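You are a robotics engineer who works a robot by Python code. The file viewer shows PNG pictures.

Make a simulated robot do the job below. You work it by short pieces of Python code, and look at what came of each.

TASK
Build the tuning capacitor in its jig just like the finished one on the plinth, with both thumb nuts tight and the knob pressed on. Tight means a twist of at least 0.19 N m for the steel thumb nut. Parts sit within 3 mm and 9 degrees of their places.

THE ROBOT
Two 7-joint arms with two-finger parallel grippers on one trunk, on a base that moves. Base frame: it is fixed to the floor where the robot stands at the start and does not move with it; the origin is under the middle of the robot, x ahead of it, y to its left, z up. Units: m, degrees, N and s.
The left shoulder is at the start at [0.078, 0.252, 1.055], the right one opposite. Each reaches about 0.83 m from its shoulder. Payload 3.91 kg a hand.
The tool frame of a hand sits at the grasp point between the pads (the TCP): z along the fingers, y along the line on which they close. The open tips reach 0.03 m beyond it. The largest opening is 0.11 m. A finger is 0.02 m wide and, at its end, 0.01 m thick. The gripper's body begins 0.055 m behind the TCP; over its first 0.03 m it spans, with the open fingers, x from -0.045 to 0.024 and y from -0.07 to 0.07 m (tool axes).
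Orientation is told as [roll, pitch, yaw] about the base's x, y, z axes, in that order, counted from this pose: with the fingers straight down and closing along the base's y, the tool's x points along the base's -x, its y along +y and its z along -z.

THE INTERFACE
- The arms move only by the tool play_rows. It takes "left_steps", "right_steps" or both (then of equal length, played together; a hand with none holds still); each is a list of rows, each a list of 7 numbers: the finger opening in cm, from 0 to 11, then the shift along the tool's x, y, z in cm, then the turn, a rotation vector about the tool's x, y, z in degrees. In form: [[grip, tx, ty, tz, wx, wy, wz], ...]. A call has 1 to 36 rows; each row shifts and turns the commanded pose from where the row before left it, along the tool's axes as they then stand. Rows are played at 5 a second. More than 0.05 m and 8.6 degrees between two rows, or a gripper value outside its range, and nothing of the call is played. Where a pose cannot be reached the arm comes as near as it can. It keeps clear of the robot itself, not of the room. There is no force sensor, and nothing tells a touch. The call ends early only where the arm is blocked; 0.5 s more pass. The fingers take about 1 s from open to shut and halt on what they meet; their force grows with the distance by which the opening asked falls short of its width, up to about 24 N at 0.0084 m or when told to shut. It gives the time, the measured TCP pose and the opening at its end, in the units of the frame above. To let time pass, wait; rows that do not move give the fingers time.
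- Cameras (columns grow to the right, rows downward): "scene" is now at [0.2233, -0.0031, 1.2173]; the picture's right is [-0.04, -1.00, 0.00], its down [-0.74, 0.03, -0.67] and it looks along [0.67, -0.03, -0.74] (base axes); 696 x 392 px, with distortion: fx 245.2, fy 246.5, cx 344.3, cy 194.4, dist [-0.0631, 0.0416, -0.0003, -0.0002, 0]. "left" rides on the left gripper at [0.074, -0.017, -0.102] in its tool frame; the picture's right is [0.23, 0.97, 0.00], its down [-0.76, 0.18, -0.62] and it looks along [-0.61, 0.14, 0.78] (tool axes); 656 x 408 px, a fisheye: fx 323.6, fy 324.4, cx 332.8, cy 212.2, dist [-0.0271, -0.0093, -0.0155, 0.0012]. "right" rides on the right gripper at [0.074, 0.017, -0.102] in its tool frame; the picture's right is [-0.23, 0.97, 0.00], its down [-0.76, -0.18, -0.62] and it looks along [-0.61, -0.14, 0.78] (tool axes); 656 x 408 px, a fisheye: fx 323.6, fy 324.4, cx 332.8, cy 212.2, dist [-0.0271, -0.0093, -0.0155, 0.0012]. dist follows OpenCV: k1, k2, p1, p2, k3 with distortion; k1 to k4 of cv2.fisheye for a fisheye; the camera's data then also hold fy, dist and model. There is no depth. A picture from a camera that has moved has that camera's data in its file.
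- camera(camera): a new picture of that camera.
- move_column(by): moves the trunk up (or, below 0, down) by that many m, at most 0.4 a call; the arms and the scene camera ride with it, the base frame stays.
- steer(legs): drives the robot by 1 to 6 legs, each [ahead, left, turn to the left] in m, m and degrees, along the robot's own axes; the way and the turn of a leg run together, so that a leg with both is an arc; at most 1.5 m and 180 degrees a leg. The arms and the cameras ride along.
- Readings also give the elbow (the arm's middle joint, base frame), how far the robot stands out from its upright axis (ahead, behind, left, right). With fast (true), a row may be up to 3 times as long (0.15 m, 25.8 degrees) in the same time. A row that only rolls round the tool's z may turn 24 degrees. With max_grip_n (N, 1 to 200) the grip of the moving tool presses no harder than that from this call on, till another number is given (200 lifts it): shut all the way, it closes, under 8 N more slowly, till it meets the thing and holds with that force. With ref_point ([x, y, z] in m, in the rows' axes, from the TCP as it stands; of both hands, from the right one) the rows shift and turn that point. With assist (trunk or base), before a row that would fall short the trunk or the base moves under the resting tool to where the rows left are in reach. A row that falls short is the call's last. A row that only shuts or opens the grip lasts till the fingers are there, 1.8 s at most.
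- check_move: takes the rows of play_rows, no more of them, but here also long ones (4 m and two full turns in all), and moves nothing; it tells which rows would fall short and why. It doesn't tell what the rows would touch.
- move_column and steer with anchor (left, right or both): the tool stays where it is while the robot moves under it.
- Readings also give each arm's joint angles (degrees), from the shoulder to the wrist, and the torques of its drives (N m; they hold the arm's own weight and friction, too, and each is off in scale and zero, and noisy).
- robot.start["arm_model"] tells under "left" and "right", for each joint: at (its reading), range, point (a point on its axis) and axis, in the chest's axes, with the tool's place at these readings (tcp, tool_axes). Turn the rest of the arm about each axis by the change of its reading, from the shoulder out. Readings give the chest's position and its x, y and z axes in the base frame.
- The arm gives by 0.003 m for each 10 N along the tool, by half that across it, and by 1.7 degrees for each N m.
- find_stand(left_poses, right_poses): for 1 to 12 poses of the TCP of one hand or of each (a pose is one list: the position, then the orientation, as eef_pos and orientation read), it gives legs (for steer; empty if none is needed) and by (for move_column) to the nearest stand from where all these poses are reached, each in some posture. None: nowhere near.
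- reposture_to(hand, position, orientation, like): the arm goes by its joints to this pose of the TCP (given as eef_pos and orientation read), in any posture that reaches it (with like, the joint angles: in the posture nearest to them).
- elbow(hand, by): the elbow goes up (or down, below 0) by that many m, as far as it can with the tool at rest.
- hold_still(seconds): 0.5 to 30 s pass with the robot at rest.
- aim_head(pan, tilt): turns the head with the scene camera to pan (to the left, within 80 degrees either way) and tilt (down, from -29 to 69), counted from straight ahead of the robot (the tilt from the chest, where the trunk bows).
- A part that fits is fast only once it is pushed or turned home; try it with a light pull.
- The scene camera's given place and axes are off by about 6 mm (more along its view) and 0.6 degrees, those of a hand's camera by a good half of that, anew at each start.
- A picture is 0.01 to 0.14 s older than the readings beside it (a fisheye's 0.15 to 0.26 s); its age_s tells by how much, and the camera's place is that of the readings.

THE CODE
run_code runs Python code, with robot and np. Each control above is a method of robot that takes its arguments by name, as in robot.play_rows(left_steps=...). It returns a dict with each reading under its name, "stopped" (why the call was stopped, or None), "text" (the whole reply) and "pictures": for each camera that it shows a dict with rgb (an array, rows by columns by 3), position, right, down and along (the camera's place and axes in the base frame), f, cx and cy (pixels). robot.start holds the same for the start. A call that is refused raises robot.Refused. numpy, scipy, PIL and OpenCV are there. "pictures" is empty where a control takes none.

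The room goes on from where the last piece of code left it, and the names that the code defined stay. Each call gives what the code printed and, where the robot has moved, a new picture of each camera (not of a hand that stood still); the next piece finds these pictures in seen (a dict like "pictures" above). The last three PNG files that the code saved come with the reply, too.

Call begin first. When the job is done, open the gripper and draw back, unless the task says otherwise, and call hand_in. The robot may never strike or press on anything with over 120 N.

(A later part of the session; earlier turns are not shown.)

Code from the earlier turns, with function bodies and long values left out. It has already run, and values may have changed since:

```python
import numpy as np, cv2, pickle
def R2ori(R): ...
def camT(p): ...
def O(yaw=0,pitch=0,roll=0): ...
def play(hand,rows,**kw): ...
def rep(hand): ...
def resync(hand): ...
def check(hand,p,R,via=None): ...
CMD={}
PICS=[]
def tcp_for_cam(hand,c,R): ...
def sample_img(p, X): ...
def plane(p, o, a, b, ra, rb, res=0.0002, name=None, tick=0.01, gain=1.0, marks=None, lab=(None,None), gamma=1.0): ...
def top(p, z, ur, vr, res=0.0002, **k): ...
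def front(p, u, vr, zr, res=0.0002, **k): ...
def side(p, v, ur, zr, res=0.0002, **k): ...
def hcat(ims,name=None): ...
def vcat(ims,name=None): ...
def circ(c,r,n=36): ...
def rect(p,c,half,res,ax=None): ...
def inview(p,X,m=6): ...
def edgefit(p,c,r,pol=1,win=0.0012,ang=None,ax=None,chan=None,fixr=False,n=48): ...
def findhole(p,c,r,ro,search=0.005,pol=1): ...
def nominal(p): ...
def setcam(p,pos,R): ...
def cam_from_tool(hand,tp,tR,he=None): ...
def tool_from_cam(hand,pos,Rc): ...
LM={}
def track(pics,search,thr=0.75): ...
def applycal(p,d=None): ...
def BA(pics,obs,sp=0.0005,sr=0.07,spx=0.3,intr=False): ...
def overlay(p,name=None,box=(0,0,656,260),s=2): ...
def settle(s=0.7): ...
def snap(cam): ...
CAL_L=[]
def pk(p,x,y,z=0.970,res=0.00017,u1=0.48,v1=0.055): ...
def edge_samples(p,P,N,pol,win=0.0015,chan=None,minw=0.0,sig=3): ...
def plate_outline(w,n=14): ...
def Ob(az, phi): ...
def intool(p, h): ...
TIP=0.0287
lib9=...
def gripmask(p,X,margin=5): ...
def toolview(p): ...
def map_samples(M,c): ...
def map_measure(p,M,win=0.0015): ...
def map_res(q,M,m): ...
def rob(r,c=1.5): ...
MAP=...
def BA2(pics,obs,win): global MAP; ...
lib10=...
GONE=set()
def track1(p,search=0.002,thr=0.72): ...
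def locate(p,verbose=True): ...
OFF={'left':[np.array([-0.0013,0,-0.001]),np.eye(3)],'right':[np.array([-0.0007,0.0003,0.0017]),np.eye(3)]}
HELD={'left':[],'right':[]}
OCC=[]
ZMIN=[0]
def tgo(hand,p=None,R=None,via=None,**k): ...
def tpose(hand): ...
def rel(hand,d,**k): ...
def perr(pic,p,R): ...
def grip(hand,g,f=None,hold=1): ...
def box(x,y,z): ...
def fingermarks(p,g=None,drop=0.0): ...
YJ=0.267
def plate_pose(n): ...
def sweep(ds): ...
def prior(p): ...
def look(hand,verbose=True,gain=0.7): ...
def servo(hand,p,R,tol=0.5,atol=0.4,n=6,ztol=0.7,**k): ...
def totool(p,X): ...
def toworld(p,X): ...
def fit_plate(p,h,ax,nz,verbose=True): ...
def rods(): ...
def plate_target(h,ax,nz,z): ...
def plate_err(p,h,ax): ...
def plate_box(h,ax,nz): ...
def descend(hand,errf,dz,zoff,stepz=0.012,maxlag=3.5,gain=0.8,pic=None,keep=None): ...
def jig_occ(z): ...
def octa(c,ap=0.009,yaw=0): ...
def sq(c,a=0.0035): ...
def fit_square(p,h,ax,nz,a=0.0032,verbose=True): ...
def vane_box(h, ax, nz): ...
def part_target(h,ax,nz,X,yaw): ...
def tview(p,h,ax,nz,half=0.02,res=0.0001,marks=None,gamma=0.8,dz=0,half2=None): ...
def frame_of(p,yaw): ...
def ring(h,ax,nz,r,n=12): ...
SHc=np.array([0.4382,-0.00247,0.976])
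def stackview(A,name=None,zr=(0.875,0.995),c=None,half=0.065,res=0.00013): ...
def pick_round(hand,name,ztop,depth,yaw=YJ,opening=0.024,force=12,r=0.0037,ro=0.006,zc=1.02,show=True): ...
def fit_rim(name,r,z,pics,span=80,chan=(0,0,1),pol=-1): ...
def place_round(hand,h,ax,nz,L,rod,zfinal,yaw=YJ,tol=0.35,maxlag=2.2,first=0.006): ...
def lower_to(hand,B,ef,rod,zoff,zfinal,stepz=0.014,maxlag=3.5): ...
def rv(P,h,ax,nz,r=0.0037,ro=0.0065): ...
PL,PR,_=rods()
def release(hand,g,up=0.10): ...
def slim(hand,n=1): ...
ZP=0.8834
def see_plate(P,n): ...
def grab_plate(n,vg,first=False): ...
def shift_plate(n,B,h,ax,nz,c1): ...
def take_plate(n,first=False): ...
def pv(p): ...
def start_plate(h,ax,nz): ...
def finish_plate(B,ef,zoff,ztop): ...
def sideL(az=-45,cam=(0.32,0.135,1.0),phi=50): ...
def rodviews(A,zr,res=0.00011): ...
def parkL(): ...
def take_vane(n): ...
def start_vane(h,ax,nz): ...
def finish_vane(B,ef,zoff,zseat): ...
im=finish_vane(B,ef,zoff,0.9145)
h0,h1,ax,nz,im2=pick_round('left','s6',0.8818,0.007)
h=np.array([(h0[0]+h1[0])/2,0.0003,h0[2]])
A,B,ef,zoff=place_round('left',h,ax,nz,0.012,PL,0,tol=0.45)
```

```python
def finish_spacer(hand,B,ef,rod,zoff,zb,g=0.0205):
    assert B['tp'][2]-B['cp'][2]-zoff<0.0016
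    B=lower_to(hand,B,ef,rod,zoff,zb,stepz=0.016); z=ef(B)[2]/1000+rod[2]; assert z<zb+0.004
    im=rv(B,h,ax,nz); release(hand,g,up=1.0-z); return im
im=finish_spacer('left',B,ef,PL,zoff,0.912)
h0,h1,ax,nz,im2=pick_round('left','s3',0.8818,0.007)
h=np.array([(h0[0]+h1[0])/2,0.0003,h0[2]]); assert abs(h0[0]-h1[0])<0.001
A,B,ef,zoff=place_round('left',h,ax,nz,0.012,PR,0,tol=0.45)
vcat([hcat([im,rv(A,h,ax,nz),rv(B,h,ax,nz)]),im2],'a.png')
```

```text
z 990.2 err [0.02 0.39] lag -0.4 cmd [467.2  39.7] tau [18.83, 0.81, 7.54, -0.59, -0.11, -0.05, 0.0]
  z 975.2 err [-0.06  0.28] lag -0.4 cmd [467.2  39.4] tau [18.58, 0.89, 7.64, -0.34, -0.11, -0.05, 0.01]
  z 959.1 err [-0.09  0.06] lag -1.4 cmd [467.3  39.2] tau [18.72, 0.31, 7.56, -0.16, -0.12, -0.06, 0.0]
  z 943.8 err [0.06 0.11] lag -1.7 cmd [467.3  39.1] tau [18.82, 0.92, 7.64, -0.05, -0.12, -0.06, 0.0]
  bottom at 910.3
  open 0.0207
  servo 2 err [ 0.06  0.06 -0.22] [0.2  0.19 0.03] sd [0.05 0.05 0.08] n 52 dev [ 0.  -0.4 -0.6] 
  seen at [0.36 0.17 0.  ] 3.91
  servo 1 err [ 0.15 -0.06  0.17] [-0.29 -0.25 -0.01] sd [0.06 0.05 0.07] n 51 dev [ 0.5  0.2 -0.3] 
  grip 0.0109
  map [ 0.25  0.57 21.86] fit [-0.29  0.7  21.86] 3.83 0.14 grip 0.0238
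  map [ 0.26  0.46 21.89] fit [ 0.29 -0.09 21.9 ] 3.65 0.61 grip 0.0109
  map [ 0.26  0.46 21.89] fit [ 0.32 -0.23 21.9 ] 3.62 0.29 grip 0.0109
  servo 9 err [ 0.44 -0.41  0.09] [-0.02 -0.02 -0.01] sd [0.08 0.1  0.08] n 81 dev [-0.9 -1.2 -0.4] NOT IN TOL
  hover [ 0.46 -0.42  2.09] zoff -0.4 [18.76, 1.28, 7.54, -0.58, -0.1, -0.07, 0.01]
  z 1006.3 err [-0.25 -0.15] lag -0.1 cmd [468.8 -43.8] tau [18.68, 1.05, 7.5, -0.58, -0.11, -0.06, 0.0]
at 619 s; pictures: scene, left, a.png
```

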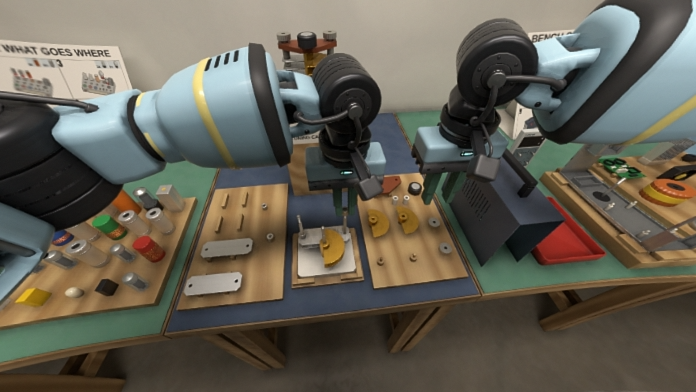

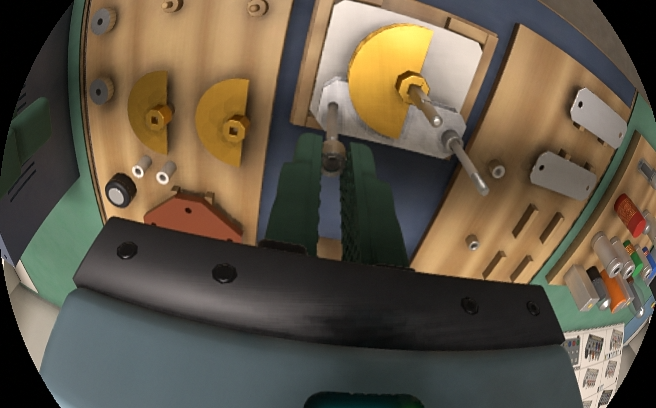

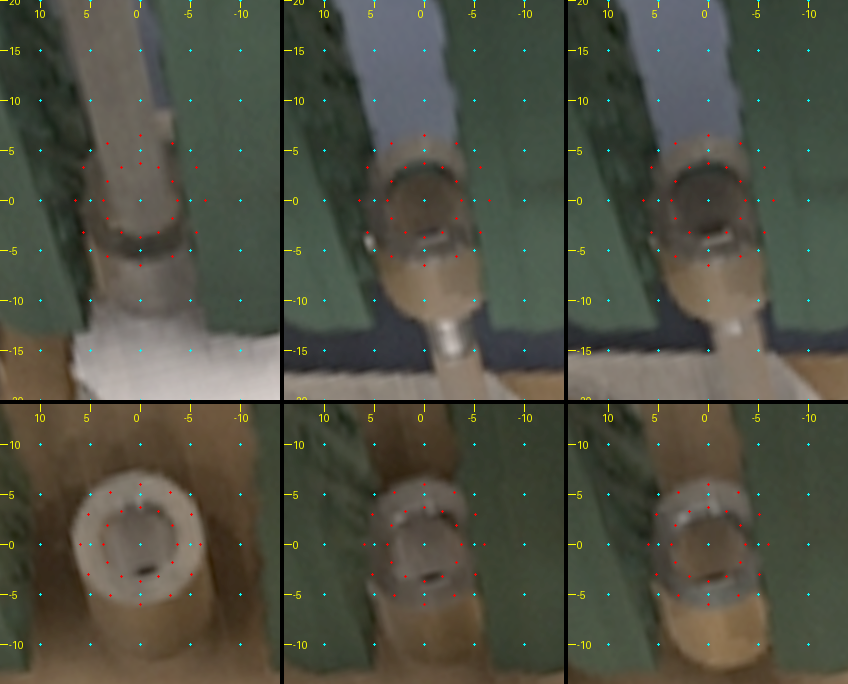

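```python
im=finish_spacer('left',B,ef,PR,zoff,0.916,g=0.0195)
B,h,ax,nz=grab_plate('p2',0.2185,first=True)
A=shift_plate('p2',B,h,ax,nz,[0.4735,0.1955])
h,ax,nz=take_plate('p2')
A,B,ef,zoff=start_plate(h,ax,nz)
vcat([im,hcat([pv(A),pv(B)])],'a.png')
```

```text
z 992.3 err [-0.15 -0.02] lag -0.0 cmd [469.  -43.7] tau [19.11, 0.86, 7.52, -0.61, -0.1, -0.05, -0.01]
  z 977.8 err [ 0.86 -0.32] lag -0.4 cmd [469.1 -43.7] tau [18.97, 1.04, 7.54, -0.42, -0.12, -0.07, -0.01]
  z 964.4 err [-0.17 -0.26] lag 0.4 cmd [468.4 -43.4] tau [18.03, 0.57, 7.02, 0.2, 0.36, 0.26, 0.0]
  z 950.4 err [0.05 0.18] lag 0.5 cmd [468.6 -43.2] tau [18.34, 1.59, 6.63, -0.37, -0.16, 0.51, 0.0]
  bottom at 916.5
  open 0.0198
  servo 3 err [ 0.04 -0.36  0.48] [ 0.13 -0.17  0.21] sd [0.13 0.08 0.09] n 37 dev [ 0.2 -0.1 -0.4] 
  plate: hole [45.29 -1.31 32.08] r 3.0 res 0.22 edge off 0.72 width 36.17 36.55 far [-38.66  -4.26  32.28]
  servo 0 err [ 0.32  0.62 -0.14] [ 0.19 -0.18  0.2 ] sd [0.19 0.11 0.17] n 29 dev [-0.   0.3 -0.3] 
  grip 0.0353
  plate: hole [44.29 -3.27 24.56] r 3.15 res 0.4 edge off 0.39 width 34.35 36.68 far [-39.68  -5.57  24.07]
  plate centre [479.5 217.  883.4] hand [475.  219.4 907.7]
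  servo 0 err [ 0.65 -0.16  0.2 ] [ 0.06  0.1  -0.09] sd [0.22 0.15 0.28] n 20 dev [ 0.7 -0.6 -0.8] 
  servo 5 err [-0.21  0.06  3.65] [-0.27  0.11 -0.1 ] sd [0.25 0.12 0.29] n 20 dev [ 0.1 -0.2 -0. ] NOT IN TOL
  open 0.0452
  plate: hole [44.1  -2.43 18.87] r 3.39 res 0.44 edge off 0.73 width 36.42 36.16 far [-39.7   -8.28  18.69]
  plate now [475.2 195.8 883.4] 88.28
  servo 2 err [-0.52  0.    0.01] [-0.06 -0.04  0.21] sd [0.12 0.09 0.09] n 37 dev [-0.5 -0.1 -0.3] 
  plate: hole [62.21  2.3  31.77] r 3.51 res 0.23 edge off -1.53 width 36.68 35.87 far [-21.79   3.14  31.68]
  servo 0 err [0.61 0.04 0.24] [-0.09 -0.04 -0.32] sd [0.18 0.11 0.17] n 27 dev [ 0.7  0.1 -0.2] 
  grip 0.0359
<string>:10: RuntimeWarning: invalid value encountered in divide
Traceback (most recent call last):
  File "code61", line 5, in <module>
    h,ax,nz=take_plate('p2')
            ~~~~~~~~~~^^^^^^
  File "code56", line 5, in take_plate
    B,h,ax,nz=grab_plate(n,0.218,first); HELD['left']=[plate_box(h,ax,nz)]
              ~~~~~~~~~~^^^^^^^^^^^^^^^
  File "code55", line 21, in grab_plate
    h,ax,nz=see_plate(B,n); print('  plate centre',(plate_pose(n)[0]*1000).round(1),'hand',(B['tp']*1000).round(1))
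            ~~~~~~~~~^^^^^
  File "code55", line 9, in see_plate
    a1,sc=findhole(P,a,0.0034,0.007,0.002); h,ax=fit_plate(P,totool(P,a1),ax,nz)
                                                 ~~~~~~~~~^^^^^^^^^^^^^^^^^^^^^^
numpy.linalg.LinAlgError: SVD did not converge in Linear Least Squares
at 659 s; pictures: scene, left
```

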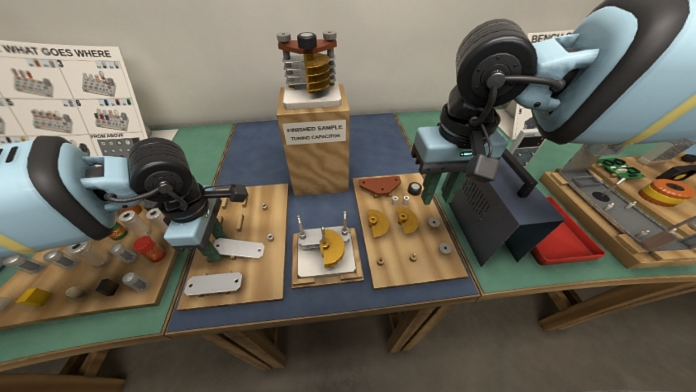

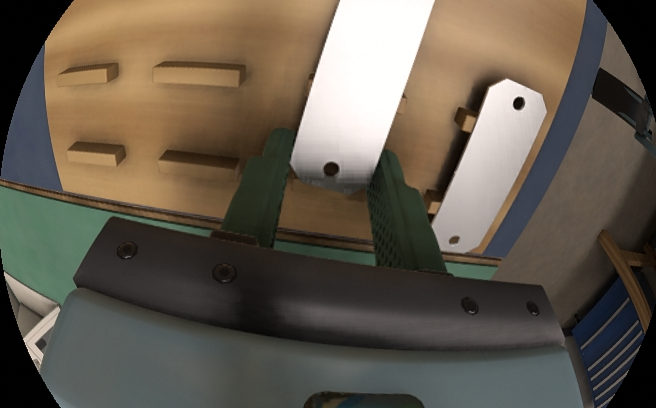

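```python
rep('left')
idx=[p for p in PICS[-40:] if p['cam']=='left' and p['tp'][1]>0.15]
for p in idx: print(p['id'],(p['tp']*1000).round(1),((p['tp']-p['cp'])*1000).round(1),p['grip'],p['tau'][:4])
sel=[idx[0],idx[5],idx[6],idx[-6],idx[-5],idx[-1]]
ims=[top(p,ZP,(0.42,0.52),(0.11,0.28),0.0004,tick=0.02) for p in sel]
vcat([hcat(ims[:3]),hcat(ims[3:])],'a.png')
```

```text
L cmd [476.  218.3 906.8] meas-cmd [ 0.4 -0.7  1. ] rot [-0.09  0.07 -0.31] g 35.9 q [109.8, 46.6, -94.2, 108.6, -95.7, 83.7, -29.7] tau [16.61, 1.03, 7.41, 0.2, -0.14, -0.08, 0.0] chest [0.0386 0.0008 1.1684]
356 [474.9 217.4 970.7] [-0.4 -2.1  0.3] 0.0451 [16.89, 0.72, 7.52, -0.45]
357 [475.7 219.9 914.4] [ 0.8 -0.7 -0.4] 0.0451 [17.03, 1.25, 7.42, 0.16]
358 [475.1 220.  914.7] [ 1.   0.4 -0.6] 0.0451 [16.55, 0.62, 7.39, 0.16]
359 [473.5 218.2 915.5] [-0.3 -0.3 -0.1] 0.0451 [16.43, 0.65, 7.35, 0.16]
360 [474.6 218.1 915.6] [ 0.1 -0.6  0.3] 0.0451 [16.64, 0.82, 7.41, 0.2]
361 [474.9 219.1 907.5] [0.4 0.1 0. ] 0.0451 [16.7, 1.36, 7.36, 0.28]
362 [475.  219.4 907.7] [0.4 0.4 0.2] 0.0353 [16.42, 1.01, 7.16, 0.2]
363 [469.6 197.6 912.9] [ 0.9 -0.2  0.3] 0.0353 [16.75, 1.26, 7.29, 0.24]
364 [469.1 197.8 912.4] [ 0.9 -0.2  4.3] 0.0353 [14.61, 0.74, 5.59, 0.28]
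365 [468.8 197.7 912. ] [ 0.7 -0.3  6.8] 0.0353 [11.66, 0.41, 3.43, 0.55]
366 [468.7 197.7 912.1] [ 0.5 -0.3  9.5] 0.0353 [9.44, -0.13, 1.7, 0.46]
367 [468.7 197.7 912. ] [ 0.4 -0.4 12. ] 0.0353 [7.59, -0.5, 0.4, -0.21]
368 [468.7 197.9 911.9] [ 0.2 -0.2 14.5] 0.0353 [6.05, -0.77, -0.69, -0.4]
369 [468.7 197.9 911.9] [ 0.1 -0.2 17.1] 0.0353 [3.75, -1.24, -2.39, -0.6]
370 [469.7 197.9 902.2] [ 1.1 -0.2 -0.7] 0.0458 [16.77, 1.18, 7.58, 1.17]
371 [476.5 217.8 911.1] [ 1.  -0.3  0.3] 0.0451 [16.54, 0.5, 7.36, 0.24]
372 [475.8 218.  914.1] [ 0.5 -0.3  0.5] 0.0451 [16.52, 0.5, 7.31, 0.06]
373 [475.7 218.  915.1] [ 0.1 -0.3  0.8] 0.0451 [16.57, 1.4, 7.4, 0.18]
374 [476.8 218.  907.8] [ 0.9 -0.2  1.1] 0.0451 [16.69, 1.11, 7.43, 0.42]
375 [476.8 218.  907.8] [ 0.8 -0.3  1. ] 0.0359 [16.61, 1.03, 7.41, 0.2]
at 659 s; pictures: a.png
```

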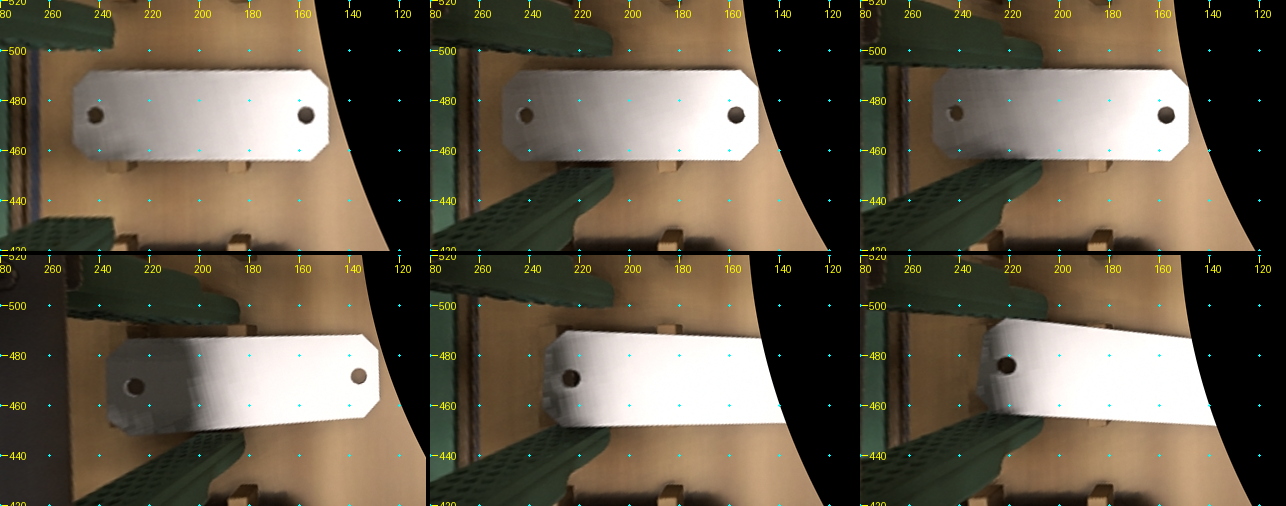

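```python
def servo(hand,p,R,tol=0.5,atol=0.4,n=6,ztol=0.7,**k):
    p=np.array(p,float); z0=OFF[hand][0][2]
    for i in range(n):
        tgo(hand,p,R,**(k if i==0 else {})); pic=look(hand,False); e,a=perr(pic,p,R)
        ok=np.hypot(*e[:2])<tol and abs(e[2])<ztol and np.abs(a).max()<atol
        if ok: break
        if pic['tp'][2]-pic['cp'][2]-z0>0.003:
            OFF[hand][0][2]=z0; print('  BLOCKED?',e.round(2),pic['tau']); raise RuntimeError('servo blocked')
    print('  servo',i,'err',e.round(2),a.round(2),'sd',(pic['sd'][:3]*1000).round(2),'n',len(pic['m'][0]),'' if ok else 'NOT IN TOL')
    return pic
_fp=open('lib12.py').read().replace("    return h,ax\ndef rods","    assert e<0.00013 and abs(off)<0.0003 and abs(w0-0.036)<0.0005 and abs(w1-0.036)<0.0005, 'plate fit'\n    return h,ax\ndef rods")
open('lib12.py','w').write(_fp); exec(_fp)
def see_plate(P,n,search=0.003):
    a,b=LM[n+'R']['X'].copy(),LM[n+'L']['X'].copy(); a[2]=b[2]=ZP
    nz=P['tR'].T@np.array([0,0,1.]); ax=P['tR'].T@(b-a); ax/=np.linalg.norm(ax)
    a1,sc=findhole(P,a,0.0034,0.007,search); assert sc>0.8, sc
    h,ax=fit_plate(P,totool(P,a1),ax,nz)
    LM[n+'R']['X']=toworld(P,h); LM[n+'L']['X']=toworld(P,h+0.084*ax)
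    return h,ax,nz
OFF['left'][0]=np.array([0.0006,-0.0003,0.0006]); HELD['left']=[box((-0.02,0.1),(-0.022,0.022),(0.01,0.04))]
rel('left',[0,0,0.008],step=0.003); A=look('left')
tgo('left',[0.474,0.239,0.9158],O(90.3),step=0.006); B=look('left')
hcat([top(p,ZP,(0.42,0.52),(0.11,0.28),0.0003,tick=0.02) for p in (A,B)],'a.png')
```

```text
loc: edges 38 holes 1 med 0.27 dev [ 1.27 -0.04 -0.17] sd [0.12 0.11 0.09] true [476.52 218.11 915.39] [-0.06  0.12 87.93]
  loc: edges 32 holes 2 med 0.19 dev [-0.7   0.29  0.12] sd [0.11 0.07 0.1 ] true [473.43 239.78 915.05] [-0.1   0.01 90.41]
at 663 s; pictures: scene, left, a.png
```

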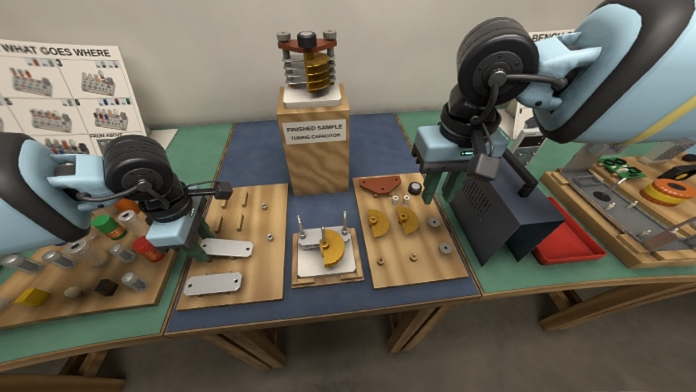

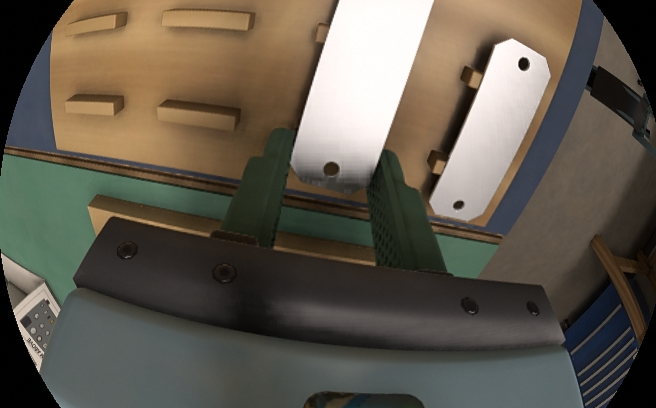

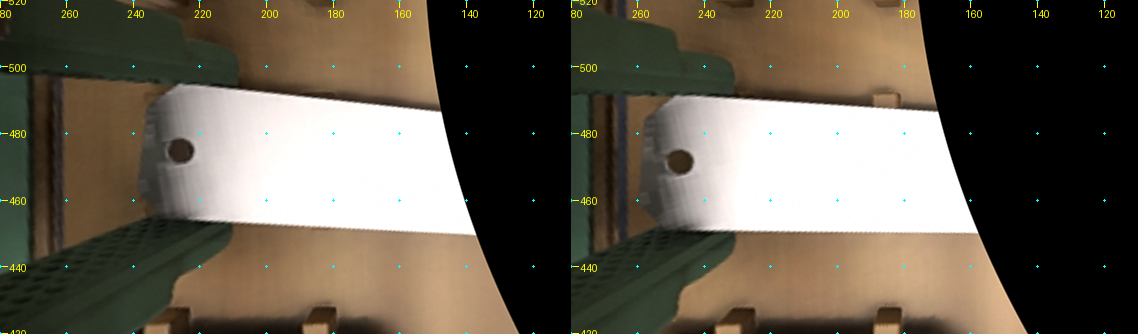

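```python
rel('left',[-0.0005,0.001,-0.002],step=0.002); print(grip('left',0.040,hold=3)); HELD['left']=[]
rel('left',[0,0,0.02],step=0.01); tgo('left',[0.473,0.21,0.95],O(90.3),grip=0.045)
A=look('left'); top(A,ZP,(0.36,0.52),(0.11,0.28),0.00025,tick=0.01,name='a.png')
```

```text
0.0398
  loc: edges 44 holes 1 med 0.12 dev [ 1.19 -0.56  0.1 ] sd [0.12 0.1  0.09] true [473.84 210.41 949.98] [-0.08  0.02 90.38]
at 667 s; pictures: scene, left, a.png
```

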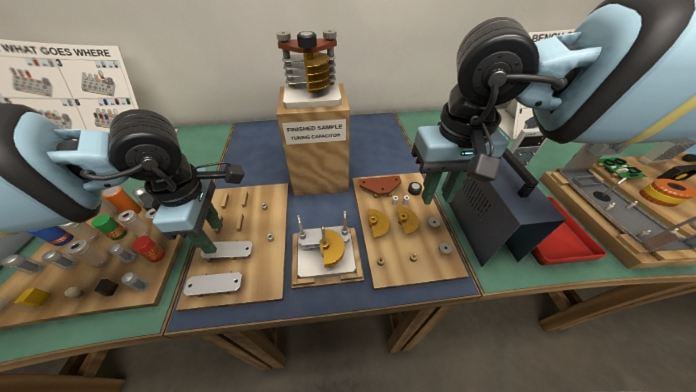

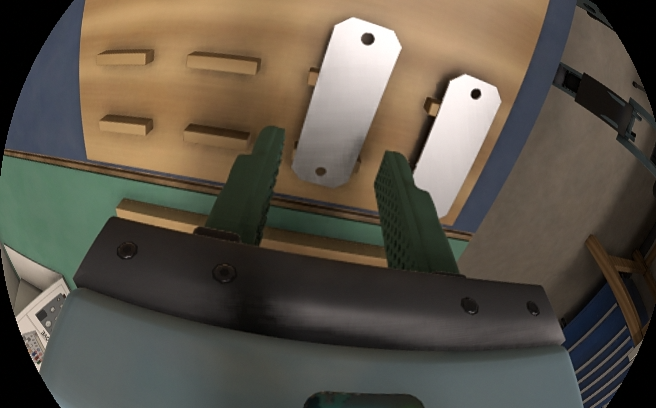

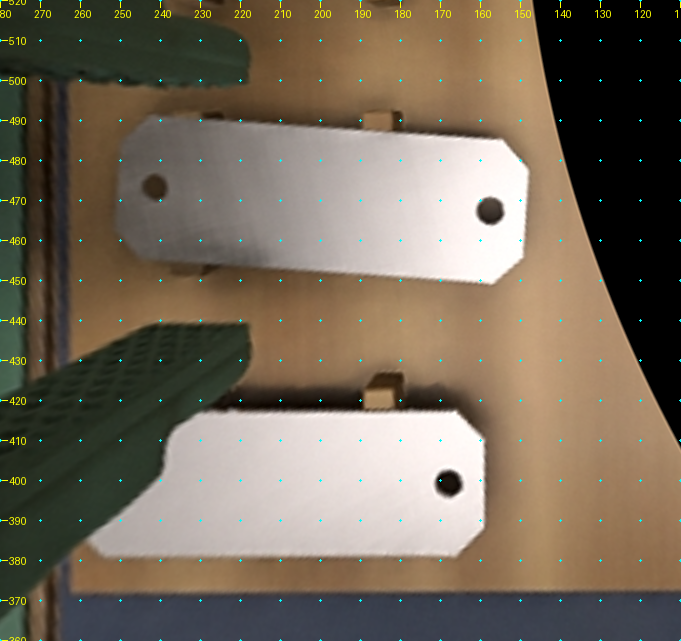

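```python
LM['p2R']['X']=np.array([0.4673,0.1575,ZP]); LM['p2L']['X']=np.array([0.4735,0.2413,ZP]); see_plate(A,'p2'); print(plate_pose('p2'))
B,h,ax,nz=grab_plate('p2',0.212)
A=shift_plate('p2',B,h,ax,nz,[0.472,0.1948])
h,ax,nz=take_plate('p2')
A,B,ef,zoff=start_plate(h,ax,nz)
hcat([pv(A),pv(B)],'a.png')
```

```text
plate: hole [52.79  6.91 66.59] r 3.45 res 0.05 edge off -0.08 width 35.87 35.85 far [-30.98   0.78  66.57]
(array([0.47016262, 0.19945206, 0.8834    ]), np.float64(86.18838289998847))
  servo 1 err [ 0.4 -0.3  0.3] [-0.06 -0.03 -0.01] sd [0.19 0.14 0.21] n 25 
  plate: hole [54.44  0.57 32.05] r 3.44 res 0.06 edge off 0.02 width 36.03 35.92 far [-29.56   0.37  31.97]
  servo 0 err [-0.74 -0.23  0.16] [-0.06  0.02 -0.01] sd [0.19 0.11 0.2 ] n 22 
  grip 0.0353
  plate: hole [54.71  0.64 24.35] r 3.41 res 0.04 edge off 0.04 width 35.91 35.73 far [-29.29   0.13  24.25]
  plate centre [469.4 199.1 883.4] hand [470.6 211.8 907.7]
  servo 3 err [ 0.43  0.26 -0.31] [-0.02  0.04 -0.05] sd [0.2  0.12 0.19] n 28 
  servo 0 err [ 0.1  -0.18 -0.22] [-0.03 -0.01 -0.05] sd [0.21 0.12 0.23] n 22 
  open 0.0454
  plate: hole [54.66  0.76 33.08] r 3.42 res 0.03 edge off -0.02 width 35.96 35.83 far [-29.34   0.39  32.94]
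  plate now [471.9 194.9 883.4] 90.29
  servo 0 err [-0.17 -0.14 -0.15] [-0.14 -0.01  0.3 ] sd [0.13 0.09 0.09] n 36 
  plate: hole [65.04  0.45 31.71] r 3.44 res 0.04 edge off 0.08 width 35.99 35.91 far [-18.95  -0.02  31.51]
  servo 0 err [-0.27 -0.15  0.36] [-0.1  -0.02  0.24] sd [0.18 0.11 0.17] n 29 
  grip 0.0353
  plate: hole [65.26  0.12 24.2 ] r 3.42 res 0.03 edge off 0.02 width 35.96 36.07 far [-18.74   0.52  24.82]
  plate centre [471.9 194.5 883.4] hand [472.  217.6 908.1]
  plate: hole [65.28  0.15 24.2 ] r 3.42 res 0.03 edge off 0.0 width 35.98 36.12 far [-18.72   0.51  24.82]
  servo 7 err [0.13 0.36 0.68] [-0.07 -0.   -0.05] sd [0.11 0.1  0.16] n 36 
  hover (array([0.07, 0.3 , 4.76]), array([0.15, 0.37, 4.66])) 0.6 [18.76, 1.05, 7.64, -0.88, -0.13, -0.08, -0.01]
  z 998.6 err [-0.46  0.62] lag -0.6 cmd [467.8  21.3] tau [18.7, 1.1, 7.62, -0.92, -0.14, -0.07, -0.02]
at 702 s; pictures: scene, left, a.png
```

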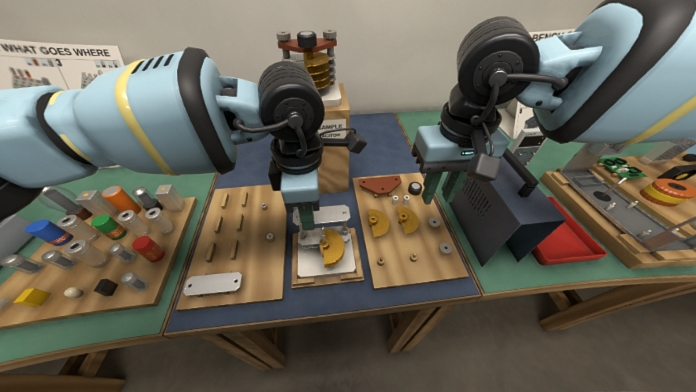

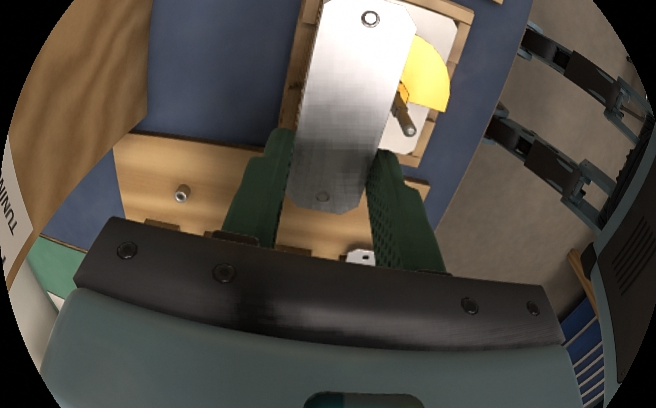

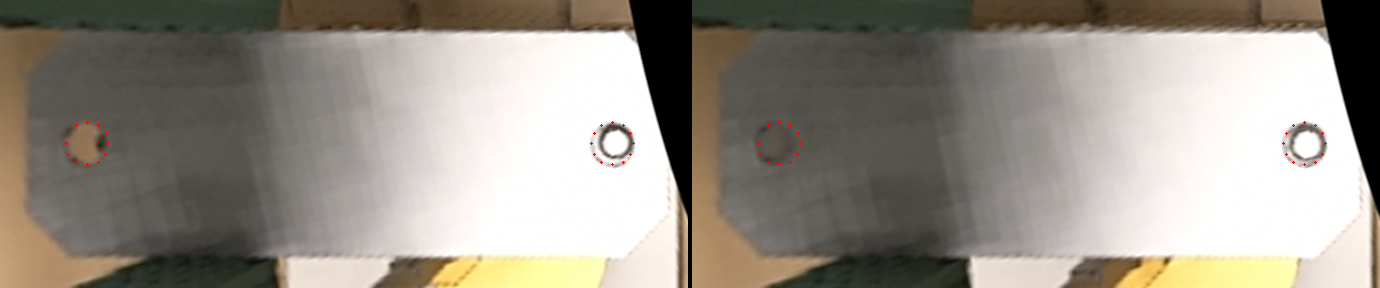

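```python
im=finish_plate(B,ef,zoff,0.9235)
A=sideL(az=-35,cam=(0.305,0.10,1.005),phi=50); stackview(A,'a.png',zr=(0.865,0.955),res=0.00015); rep('left')
parkL()
```

```text
z 986.6 err [-0.19  0.2 ] lag -0.5 cmd [468.2  20.8] tau [18.85, 0.87, 7.67, -0.76, -0.13, -0.06, -0.01]
  z 974.7 err [-0.35 -0.26] lag -0.2 cmd [468.3  20.6] tau [18.9, 0.64, 7.54, -0.58, -0.13, -0.06, -0.01]
  z 962.7 err [ 0.18 -0.48] lag -0.1 cmd [468.6  20.8] tau [19.07, 0.63, 7.67, -0.53, -0.16, -0.06, 0.0]
  z 951.1 err [0.37 0.36] lag 0.5 cmd [468.5  21.2] tau [19.0, 0.39, 7.68, -0.44, -0.21, -0.07, 0.0]
  top at 926.5
  open 0.0432
  loc: edges 36 holes 0 med 0.65 dev [ 0.08 -0.75 -0.09] sd [0.18 0.12 0.35] true [417.58  39.91 997.61] [ -0.03 -50.22 -34.89]
L cmd [418.2  42.  995.6] meas-cmd [-1.6 -1.1  1.4] rot [-0.17 -0.15  0.12] g 109.9 q [109.1, 37.0, -92.9, 140.5, -146.1, 73.4, -103.8] tau [14.54, 1.26, 6.44, 0.6, -0.82, -0.25, 0.01] chest [0.0406 0.0008 1.1637]
at 719 s; pictures: scene, left, a.png
```

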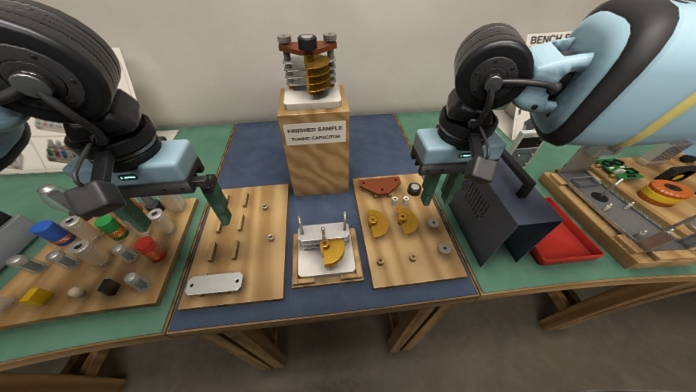

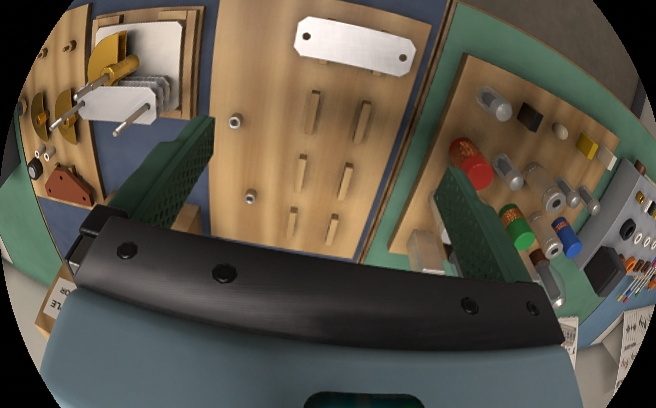

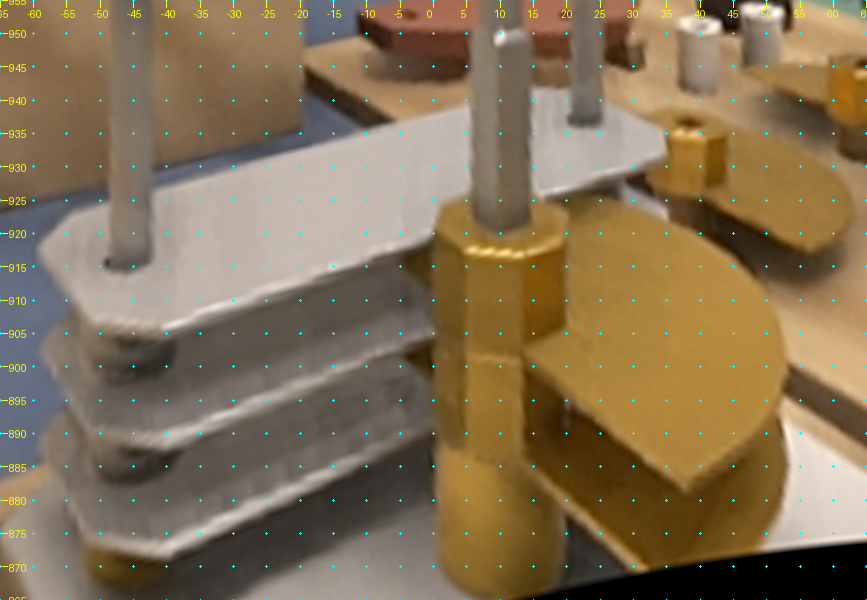

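```python
h,ax,nz,im=take_vane('v3')
A,B,ef,zoff=start_vane(h,ax,nz)
hcat([im,tview(B,h,ax,nz,0.045,0.0002,dz=-0.012)],'a.png')
```

```text
servo 2 err [ 0.41  0.06 -0.14] [ 0.15 -0.11 -0.02] sd [0.07 0.06 0.11] n 19 
  map [ 0.47  0.26 32.56]
  square [ 0.27  0.23 32.56] size [6.2  6.25]
  servo 2 err [-0.21 -0.15  0.52] [ 0.14 -0.06 -0.03] sd [0.08 0.08 0.17] n 11 
  grip 0.0177
  map [-1.08 -0.21 20.88]
  square [-0.13  0.41 20.88] size [6.1 6.4]
  square [-0.08  0.36 20.88] size [6.1 6.3]
  servo 9 err [ 0.48 -0.54  0.19] [-0.03  0.04  0.06] sd [0.11 0.09 0.12] n 53 NOT IN TOL
  hover [ 0.45 -0.56  2.19] zoff 0.9 [12.8, 0.43, 10.77, -2.15, -0.04, 0.16, 0.11]
  z 1006.9 err [-0.98  0.06] lag -0.2 cmd [438.   -1.8] tau [13.01, 0.42, 10.74, -2.25, -0.04, 0.21, 0.11]
  z 999.7 err [-1.09  0.51] lag -0.4 cmd [438.8  -1.9] tau [12.83, 0.8, 10.92, -2.02, -0.03, 0.12, 0.11]
  z 993.8 err [-0.29 -0.02] lag 0.7 cmd [439.6  -2.3] tau [12.7, 1.55, 9.82, -2.88, -0.49, 0.53, 0.12]
  z 985.3 err [-0.18 -0.1 ] lag -0.8 cmd [439.9  -2.3] tau [12.86, 0.98, 9.93, -1.97, -0.07, 0.71, 0.09]
  bottom 950.4
at 753 s; pictures: scene, right, a.png
```

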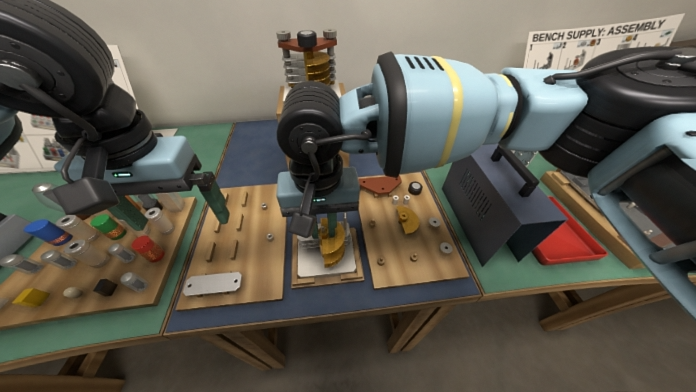

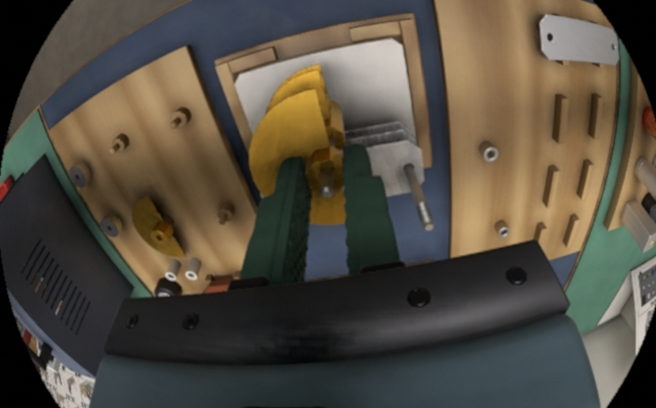

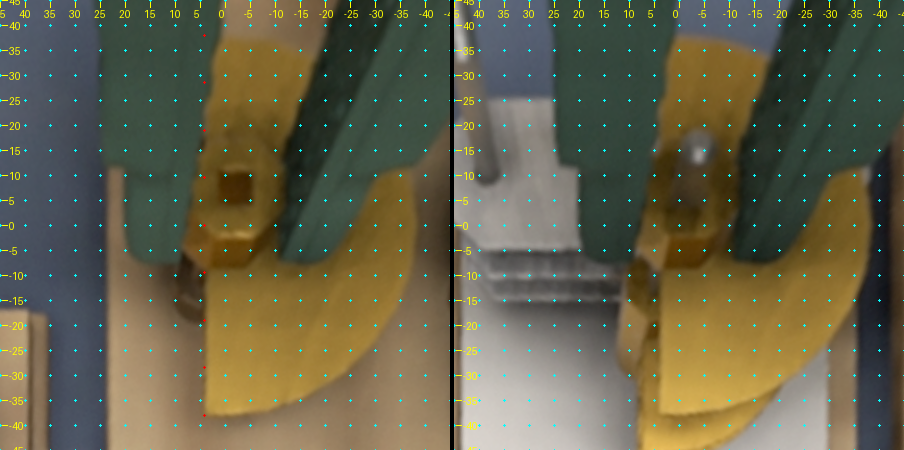

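```python
lib9=lib9.replace("    s=K>2; rr=","    ok|=gripmask(p,P)&(K==0)&(N[:,0]<-0.9)&((P[:,1]>0.022)|(P[:,1]<-0.029))&(np.abs(out)<0.5)&FRONT[0]\n    s=K>2; rr=")
FRONT=[True]; open('lib9.py','w').write(lib9); exec(lib9)
im=finish_vane(B,ef,zoff,0.9285)
import copy
for p in [q for q in PICS if q['cam']!='scene' and 'd' in q and abs(q['tp'][1])<0.05 and 0.995<q['tp'][2]<1.02 and abs(R2ori(q['tR'])[2])<5 and abs(R2ori(q['tR'])[1])<5][::5]:
    q=copy.copy(p); m=map_measure(q,MAP,0.0015); P,N,T,K=map_samples(MAP,q['position']); s=(K[m[0]]==0)&(N[m[0],0]<-0.9)
    r=map_res(q,MAP,m)[s]; t0=q['tp'].copy(); locate(q,False)
    print(p['id'],p['cam'],(t0*1000).round(1),'front n',s.sum(),'res px',np.median(r).round(2) if s.sum() else None,'new-old',((q['tp']-t0)*1000).round(2))
```

```text
z 974.8 err [ 0.27 -0.2 ] lag -0.5 cmd [440.   -2.2] tau [13.03, 1.1, 10.46, -2.77, -0.57, 0.27, 0.1]
  z 964.5 err [ 0.28 -0.  ] lag -0.0 cmd [439.8  -2. ] tau [13.1, 0.98, 10.55, -2.74, -0.58, 0.11, 0.12]
  bottom at 929.7
  open 0.0267
210 right [ 439.2   -2.8 1012.8] front n 8 res px -0.17 new-old [-0.04 -0.03 -0.23]
233 left [ 468.1   39.8 1011.4] front n 0 res px None new-old [-0.07  0.01 -0.03]
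252 left [ 467.3  -45.  1011.6] front n 10 res px -0.03 new-old [0.   0.03 0.03]
257 left [ 467.4  -45.  1011.5] front n 11 res px -0.13 new-old [-0.01 -0.01 -0.  ]
308 right [ 438.6   -2.7 1012.1] front n 8 res px -0.57 new-old [-0.12  0.04  0.01]
326 left [ 467.2   39.1 1011.6] front n 0 res px None new-old [-0.08 -0.01  0.  ]
343 left [ 468.2  -44.7 1012.7] front n 9 res px 0.18 new-old [ 0.02 -0.07 -0.  ]
348 left [ 467.2  -44.6 1012.6] front n 5 res px 0.37 new-old [ 0.07 -0.07  0.07]
419 right [ 438.5   -3.4 1012.3] front n 8 res px 0.57 new-old [ 0.26 -0.01  0.19]
424 right [ 437.1   -2.3 1012.7] front n 8 res px 1.29 new-old [ 0.73 -0.02  0.1 ]
429 right [437.   -2.3 999.7] front n 8 res px 1.41 new-old [0.86 0.   0.03]
at 760 s; pictures: scene, right
```

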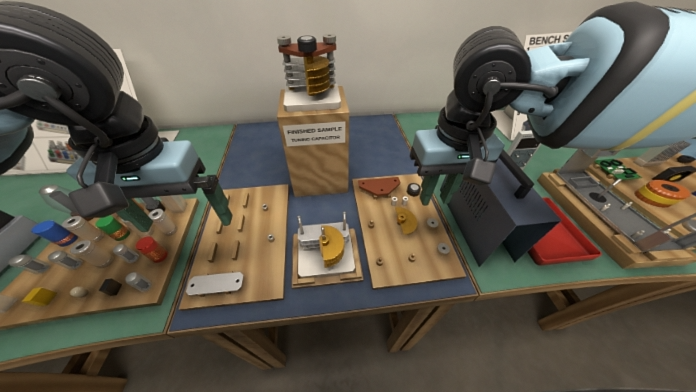

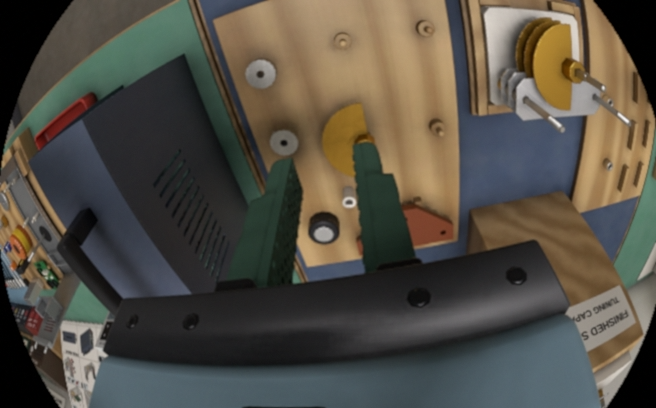

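```python
lib10b=lib10[lib10.index('def track1'):lib10.index('def locate')].replace('-1.2*d[2]','-0.85*d[2]'); exec(lib10b)
def pick_round(hand,name,ztop,depth,yaw=YJ,opening=0.024,force=12,r=0.0037,ro=0.006,zc=1.02,check_tol=0.0012):
    c=LM[name]['X'].copy(); c[2]=ztop; R=O(yaw); yb=R@np.array([0,0.0004,0]); p0,R0_=tpose(hand); GONE.add(name)
    via=[([p0[0],p0[1],max(p0[2],zc)],R0_),([c[0],c[1],zc],R)]
    t=check(hand,c+[0,0,TIP-depth],R,via=via); assert 'every row' in t,t
    tgo(hand,[c[0],c[1],0.97],R,grip=opening,via=via); look(hand,False,gain=1)
    A=servo(hand,c-yb+[0,0,TIP+0.004],R,tol=0.7,atol=0.5,ztol=1)
    c1,rf,e=edgefit(A,c,r); print('  seen at',((c1-c)*1000).round(2),round(rf*1000,2),round(e*1000,2))
    assert np.linalg.norm(c1-c)<check_tol
    A2=servo(hand,c-yb+[0,0,TIP-depth],R,tol=0.8,atol=0.5,ztol=0.8)
    print('  grip',grip(hand,0.0,force)); B=look(hand,False,gain=0)
    ax,nz=frame_of(B,yaw); h0=totool(B,c); HELD[hand]=[np.vstack([ring(h0,ax,nz,ro+0.001),ring(h0-(ztop-0.8695)*nz,ax,nz,ro+0.001)])]
    rel(hand,[0,0,0.015],step=0.005); C=look(hand,False); ims=[]
    for P in (A2,B,C):
        hh=totool(P,c) if P is A2 else h0; a_,n_=frame_of(P,yaw)
        h1,rf,e=edgefit(toolview(P),hh,r,ax=(ax,np.cross(nz,ax))); print('  map',(hh*1000).round(2),'fit',(h1*1000).round(2),round(rf*1000,2),round(e*1000,2),'grip',P['grip'])
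        ims.append(tview(P,hh,ax,nz,ro+0.008,0.0001,marks=np.vstack([ring(hh,ax,nz,r),ring(hh,ax,nz,ro)]),gamma=0.7))
    return h0,h1,ax,nz,hcat(ims)
ip=hcat([front(CAL_L[17],0.617,(-0.10,0.10),(0.84,1.02),0.0005,tick=0.02),side(CAL_L[4],0.068,(0.58,0.78),(0.84,1.02),0.0005,tick=0.02),top(CAL_L[16],0.858,(0.52,0.70),(-0.10,0.10),0.0005,tick=0.02)])
h0,h1,ax,nz,im2=pick_round('left','s4',0.8818,0.007,yaw=25,ro=0.0065)
vcat([ip,im2],'a.png')
```

```text
servo 1 err [0.66 0.07 0.84] [-0.17 -0.13  0.09] sd [0.18 0.18 0.34] n 17 
  seen at [ 0.54 -0.29  0.  ] 3.95 0.27
  servo 0 err [0.2  0.73 0.16] [-0.18  0.03 -0.48] sd [0.15 0.17 0.25] n 16 
  grip 0.0122
  map [ 0.45 -0.12 21.86] fit [ 0.34 -0.84 21.86] 3.68 0.22 grip 0.024
  map [ 0.42 -0.09 21.86] fit [ 0.06  0.2  21.86] 3.97 0.12 grip 0.0122
  map [ 0.42 -0.09 21.86] fit [ 0.18 -0.07 21.86] 3.76 0.2 grip 0.0121
at 774 s; pictures: scene, left, a.png
```

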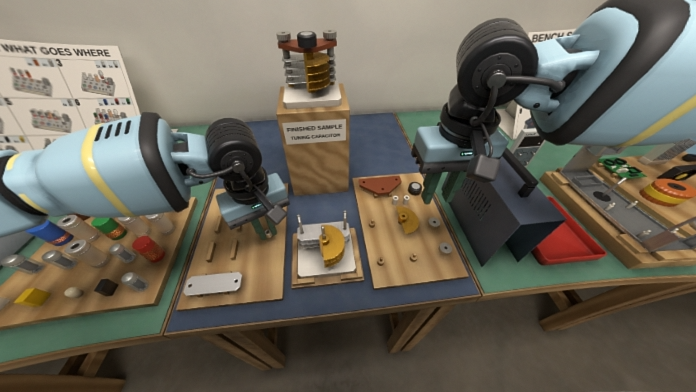

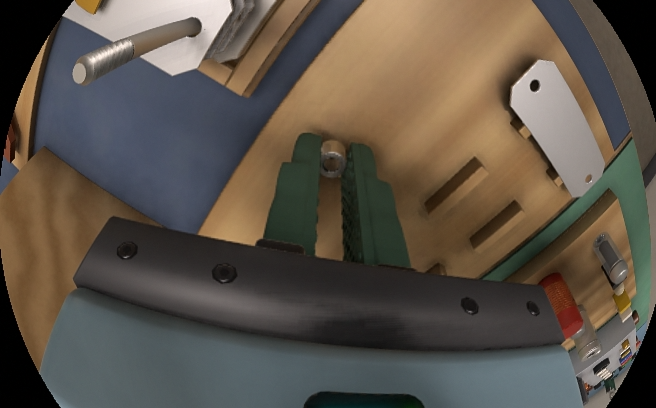

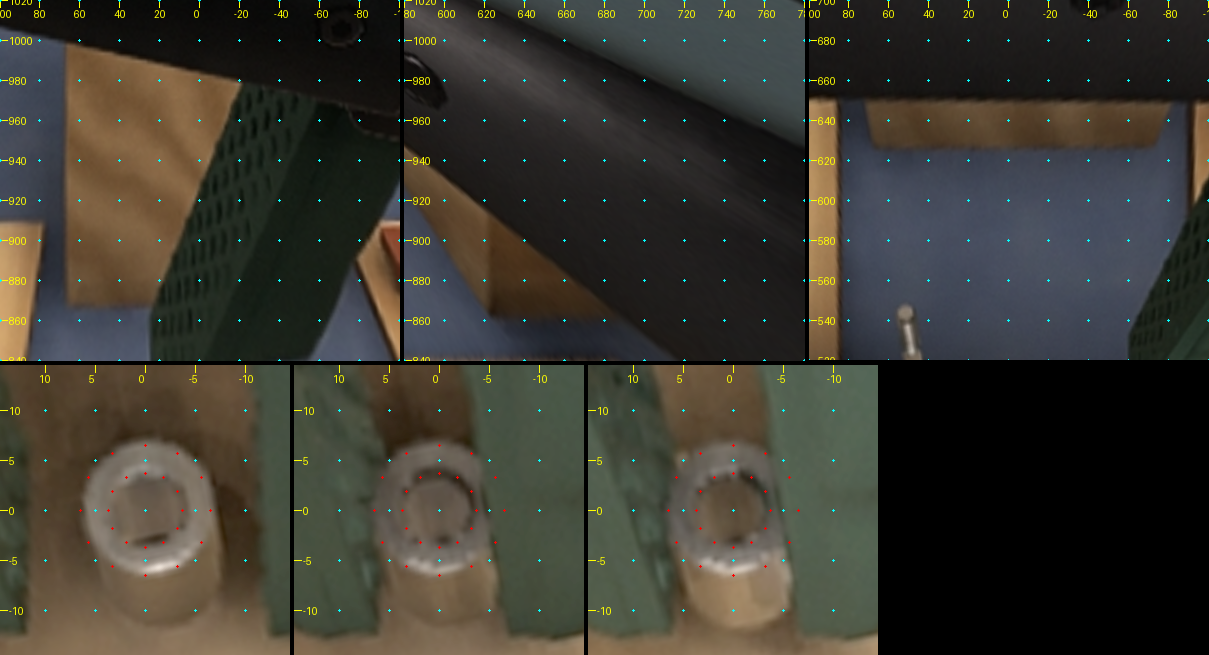

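```python
h=np.array([(h0[0]+h1[0])/2,0.0003,h0[2]])
A,B,ef,zoff=place_round('left',h,ax,nz,0.012,PL,0,tol=0.45); ims=[rv(A,h,ax,nz),rv(B,h,ax,nz)]
B=descend('left',ef,0.012,zoff,pic=B)[-1]; ims.append(rv(B,h,ax,nz))
hcat(ims,'a.png')
```

```text
servo 0 err [-0.44  0.04 -0.01] [-0.06 -0.08  0.02] sd [0.11 0.1  0.12] n 62 
  hover [-0.39  0.    1.98] zoff 1.4 [18.56, 0.79, 7.62, -0.76, -0.11, -0.06, -0.01]
  z 1005.6 err [-0.07  0.63] lag -0.7 cmd [468.2  40. ] tau [18.74, 1.01, 7.55, -0.75, -0.08, 0.02, 0.01]
  z 993.8 err [-0.06 -0.34] lag -0.6 cmd [468.3  39.5] tau [18.52, 0.89, 7.59, -0.72, -0.1, -0.04, 0.01]
at 781 s; pictures: scene, left, a.png
```

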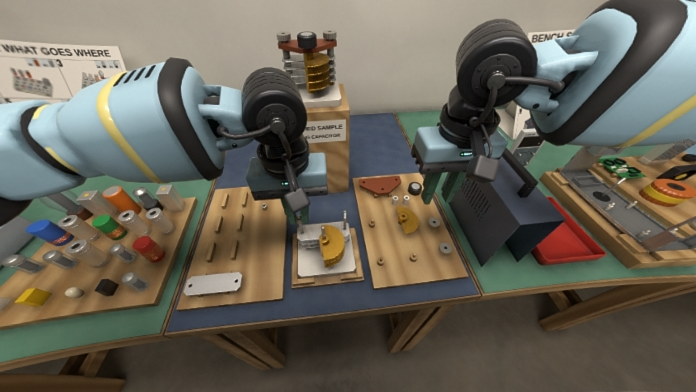

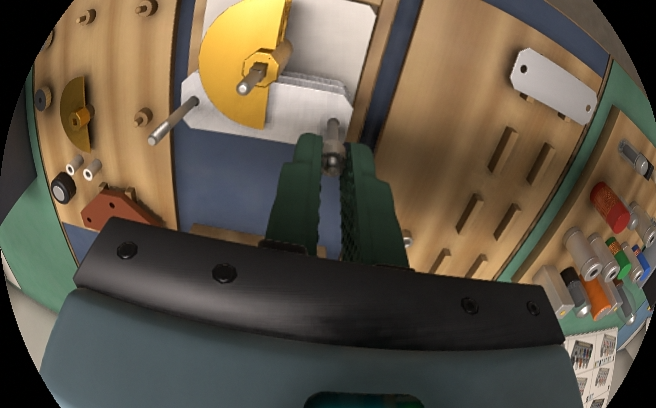

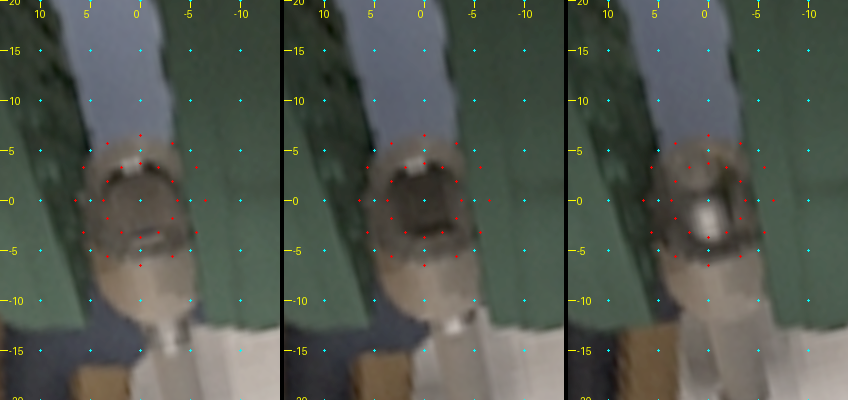

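```python
im=finish_spacer('left',B,ef,PL,zoff,0.926)
tgo('left',[0.52,0.135,1.02],O(-30))
h0,h1,ax,nz,im2=pick_round('left','s5',0.8818,0.007,yaw=-30,ro=0.0065); rep('left')
hcat([im,im2],'a.png')
```

```text
z 981.8 err [ 0.42 -0.28] lag -1.1 cmd [468.3  39.8] tau [18.64, 1.02, 7.64, -0.5, -0.09, -0.08, 0.0]
  z 971.2 err [-0.07 -0.18] lag -0.1 cmd [468.  40.] tau [18.5, -0.1, 7.59, 0.04, 0.17, -0.09, 0.01]
  z 960.0 err [-0.36  0.07] lag 0.1 cmd [468.   40.2] tau [18.27, 0.85, 7.67, -0.26, -0.08, -0.06, 0.0]
  bottom at 926.1
  open 0.0211
  servo 3 err [ 0.52 -0.4   0.33] [ 0.05 -0.13 -0.03] sd [0.18 0.09 0.1 ] n 30 
  seen at [0.74 0.08 0.  ] 3.92 0.2
  servo 1 err [ 0.06 -0.29  0.6 ] [ 0.05 -0.08  0.  ] sd [0.18 0.09 0.1 ] n 29 
  grip 0.0119
  map [ 0.22  0.59 22.3 ] fit [-0.46  0.94 22.3 ] 4.01 0.16 grip 0.0239
  map [ 0.11  0.49 21.92] fit [-0.49 -0.96 21.92] 3.97 0.47 grip 0.0118
  map [ 0.11  0.49 21.92] fit [-0.65 -0.35 21.92] 3.5 0.32 grip 0.0118
L cmd [582.4 136.5 916.9] meas-cmd [-1.1 -0.7  2. ] rot [-0.16  0.14 -0.2 ] g 11.8 q [109.9, 24.2, -90.3, 77.2, -93.9, 86.7, -157.0] tau [20.65, 0.2, 7.15, -0.17, -0.03, 0.07, -0.04] chest [0.0415 0.0008 1.1643]
at 804 s; pictures: scene, left, a.png
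```

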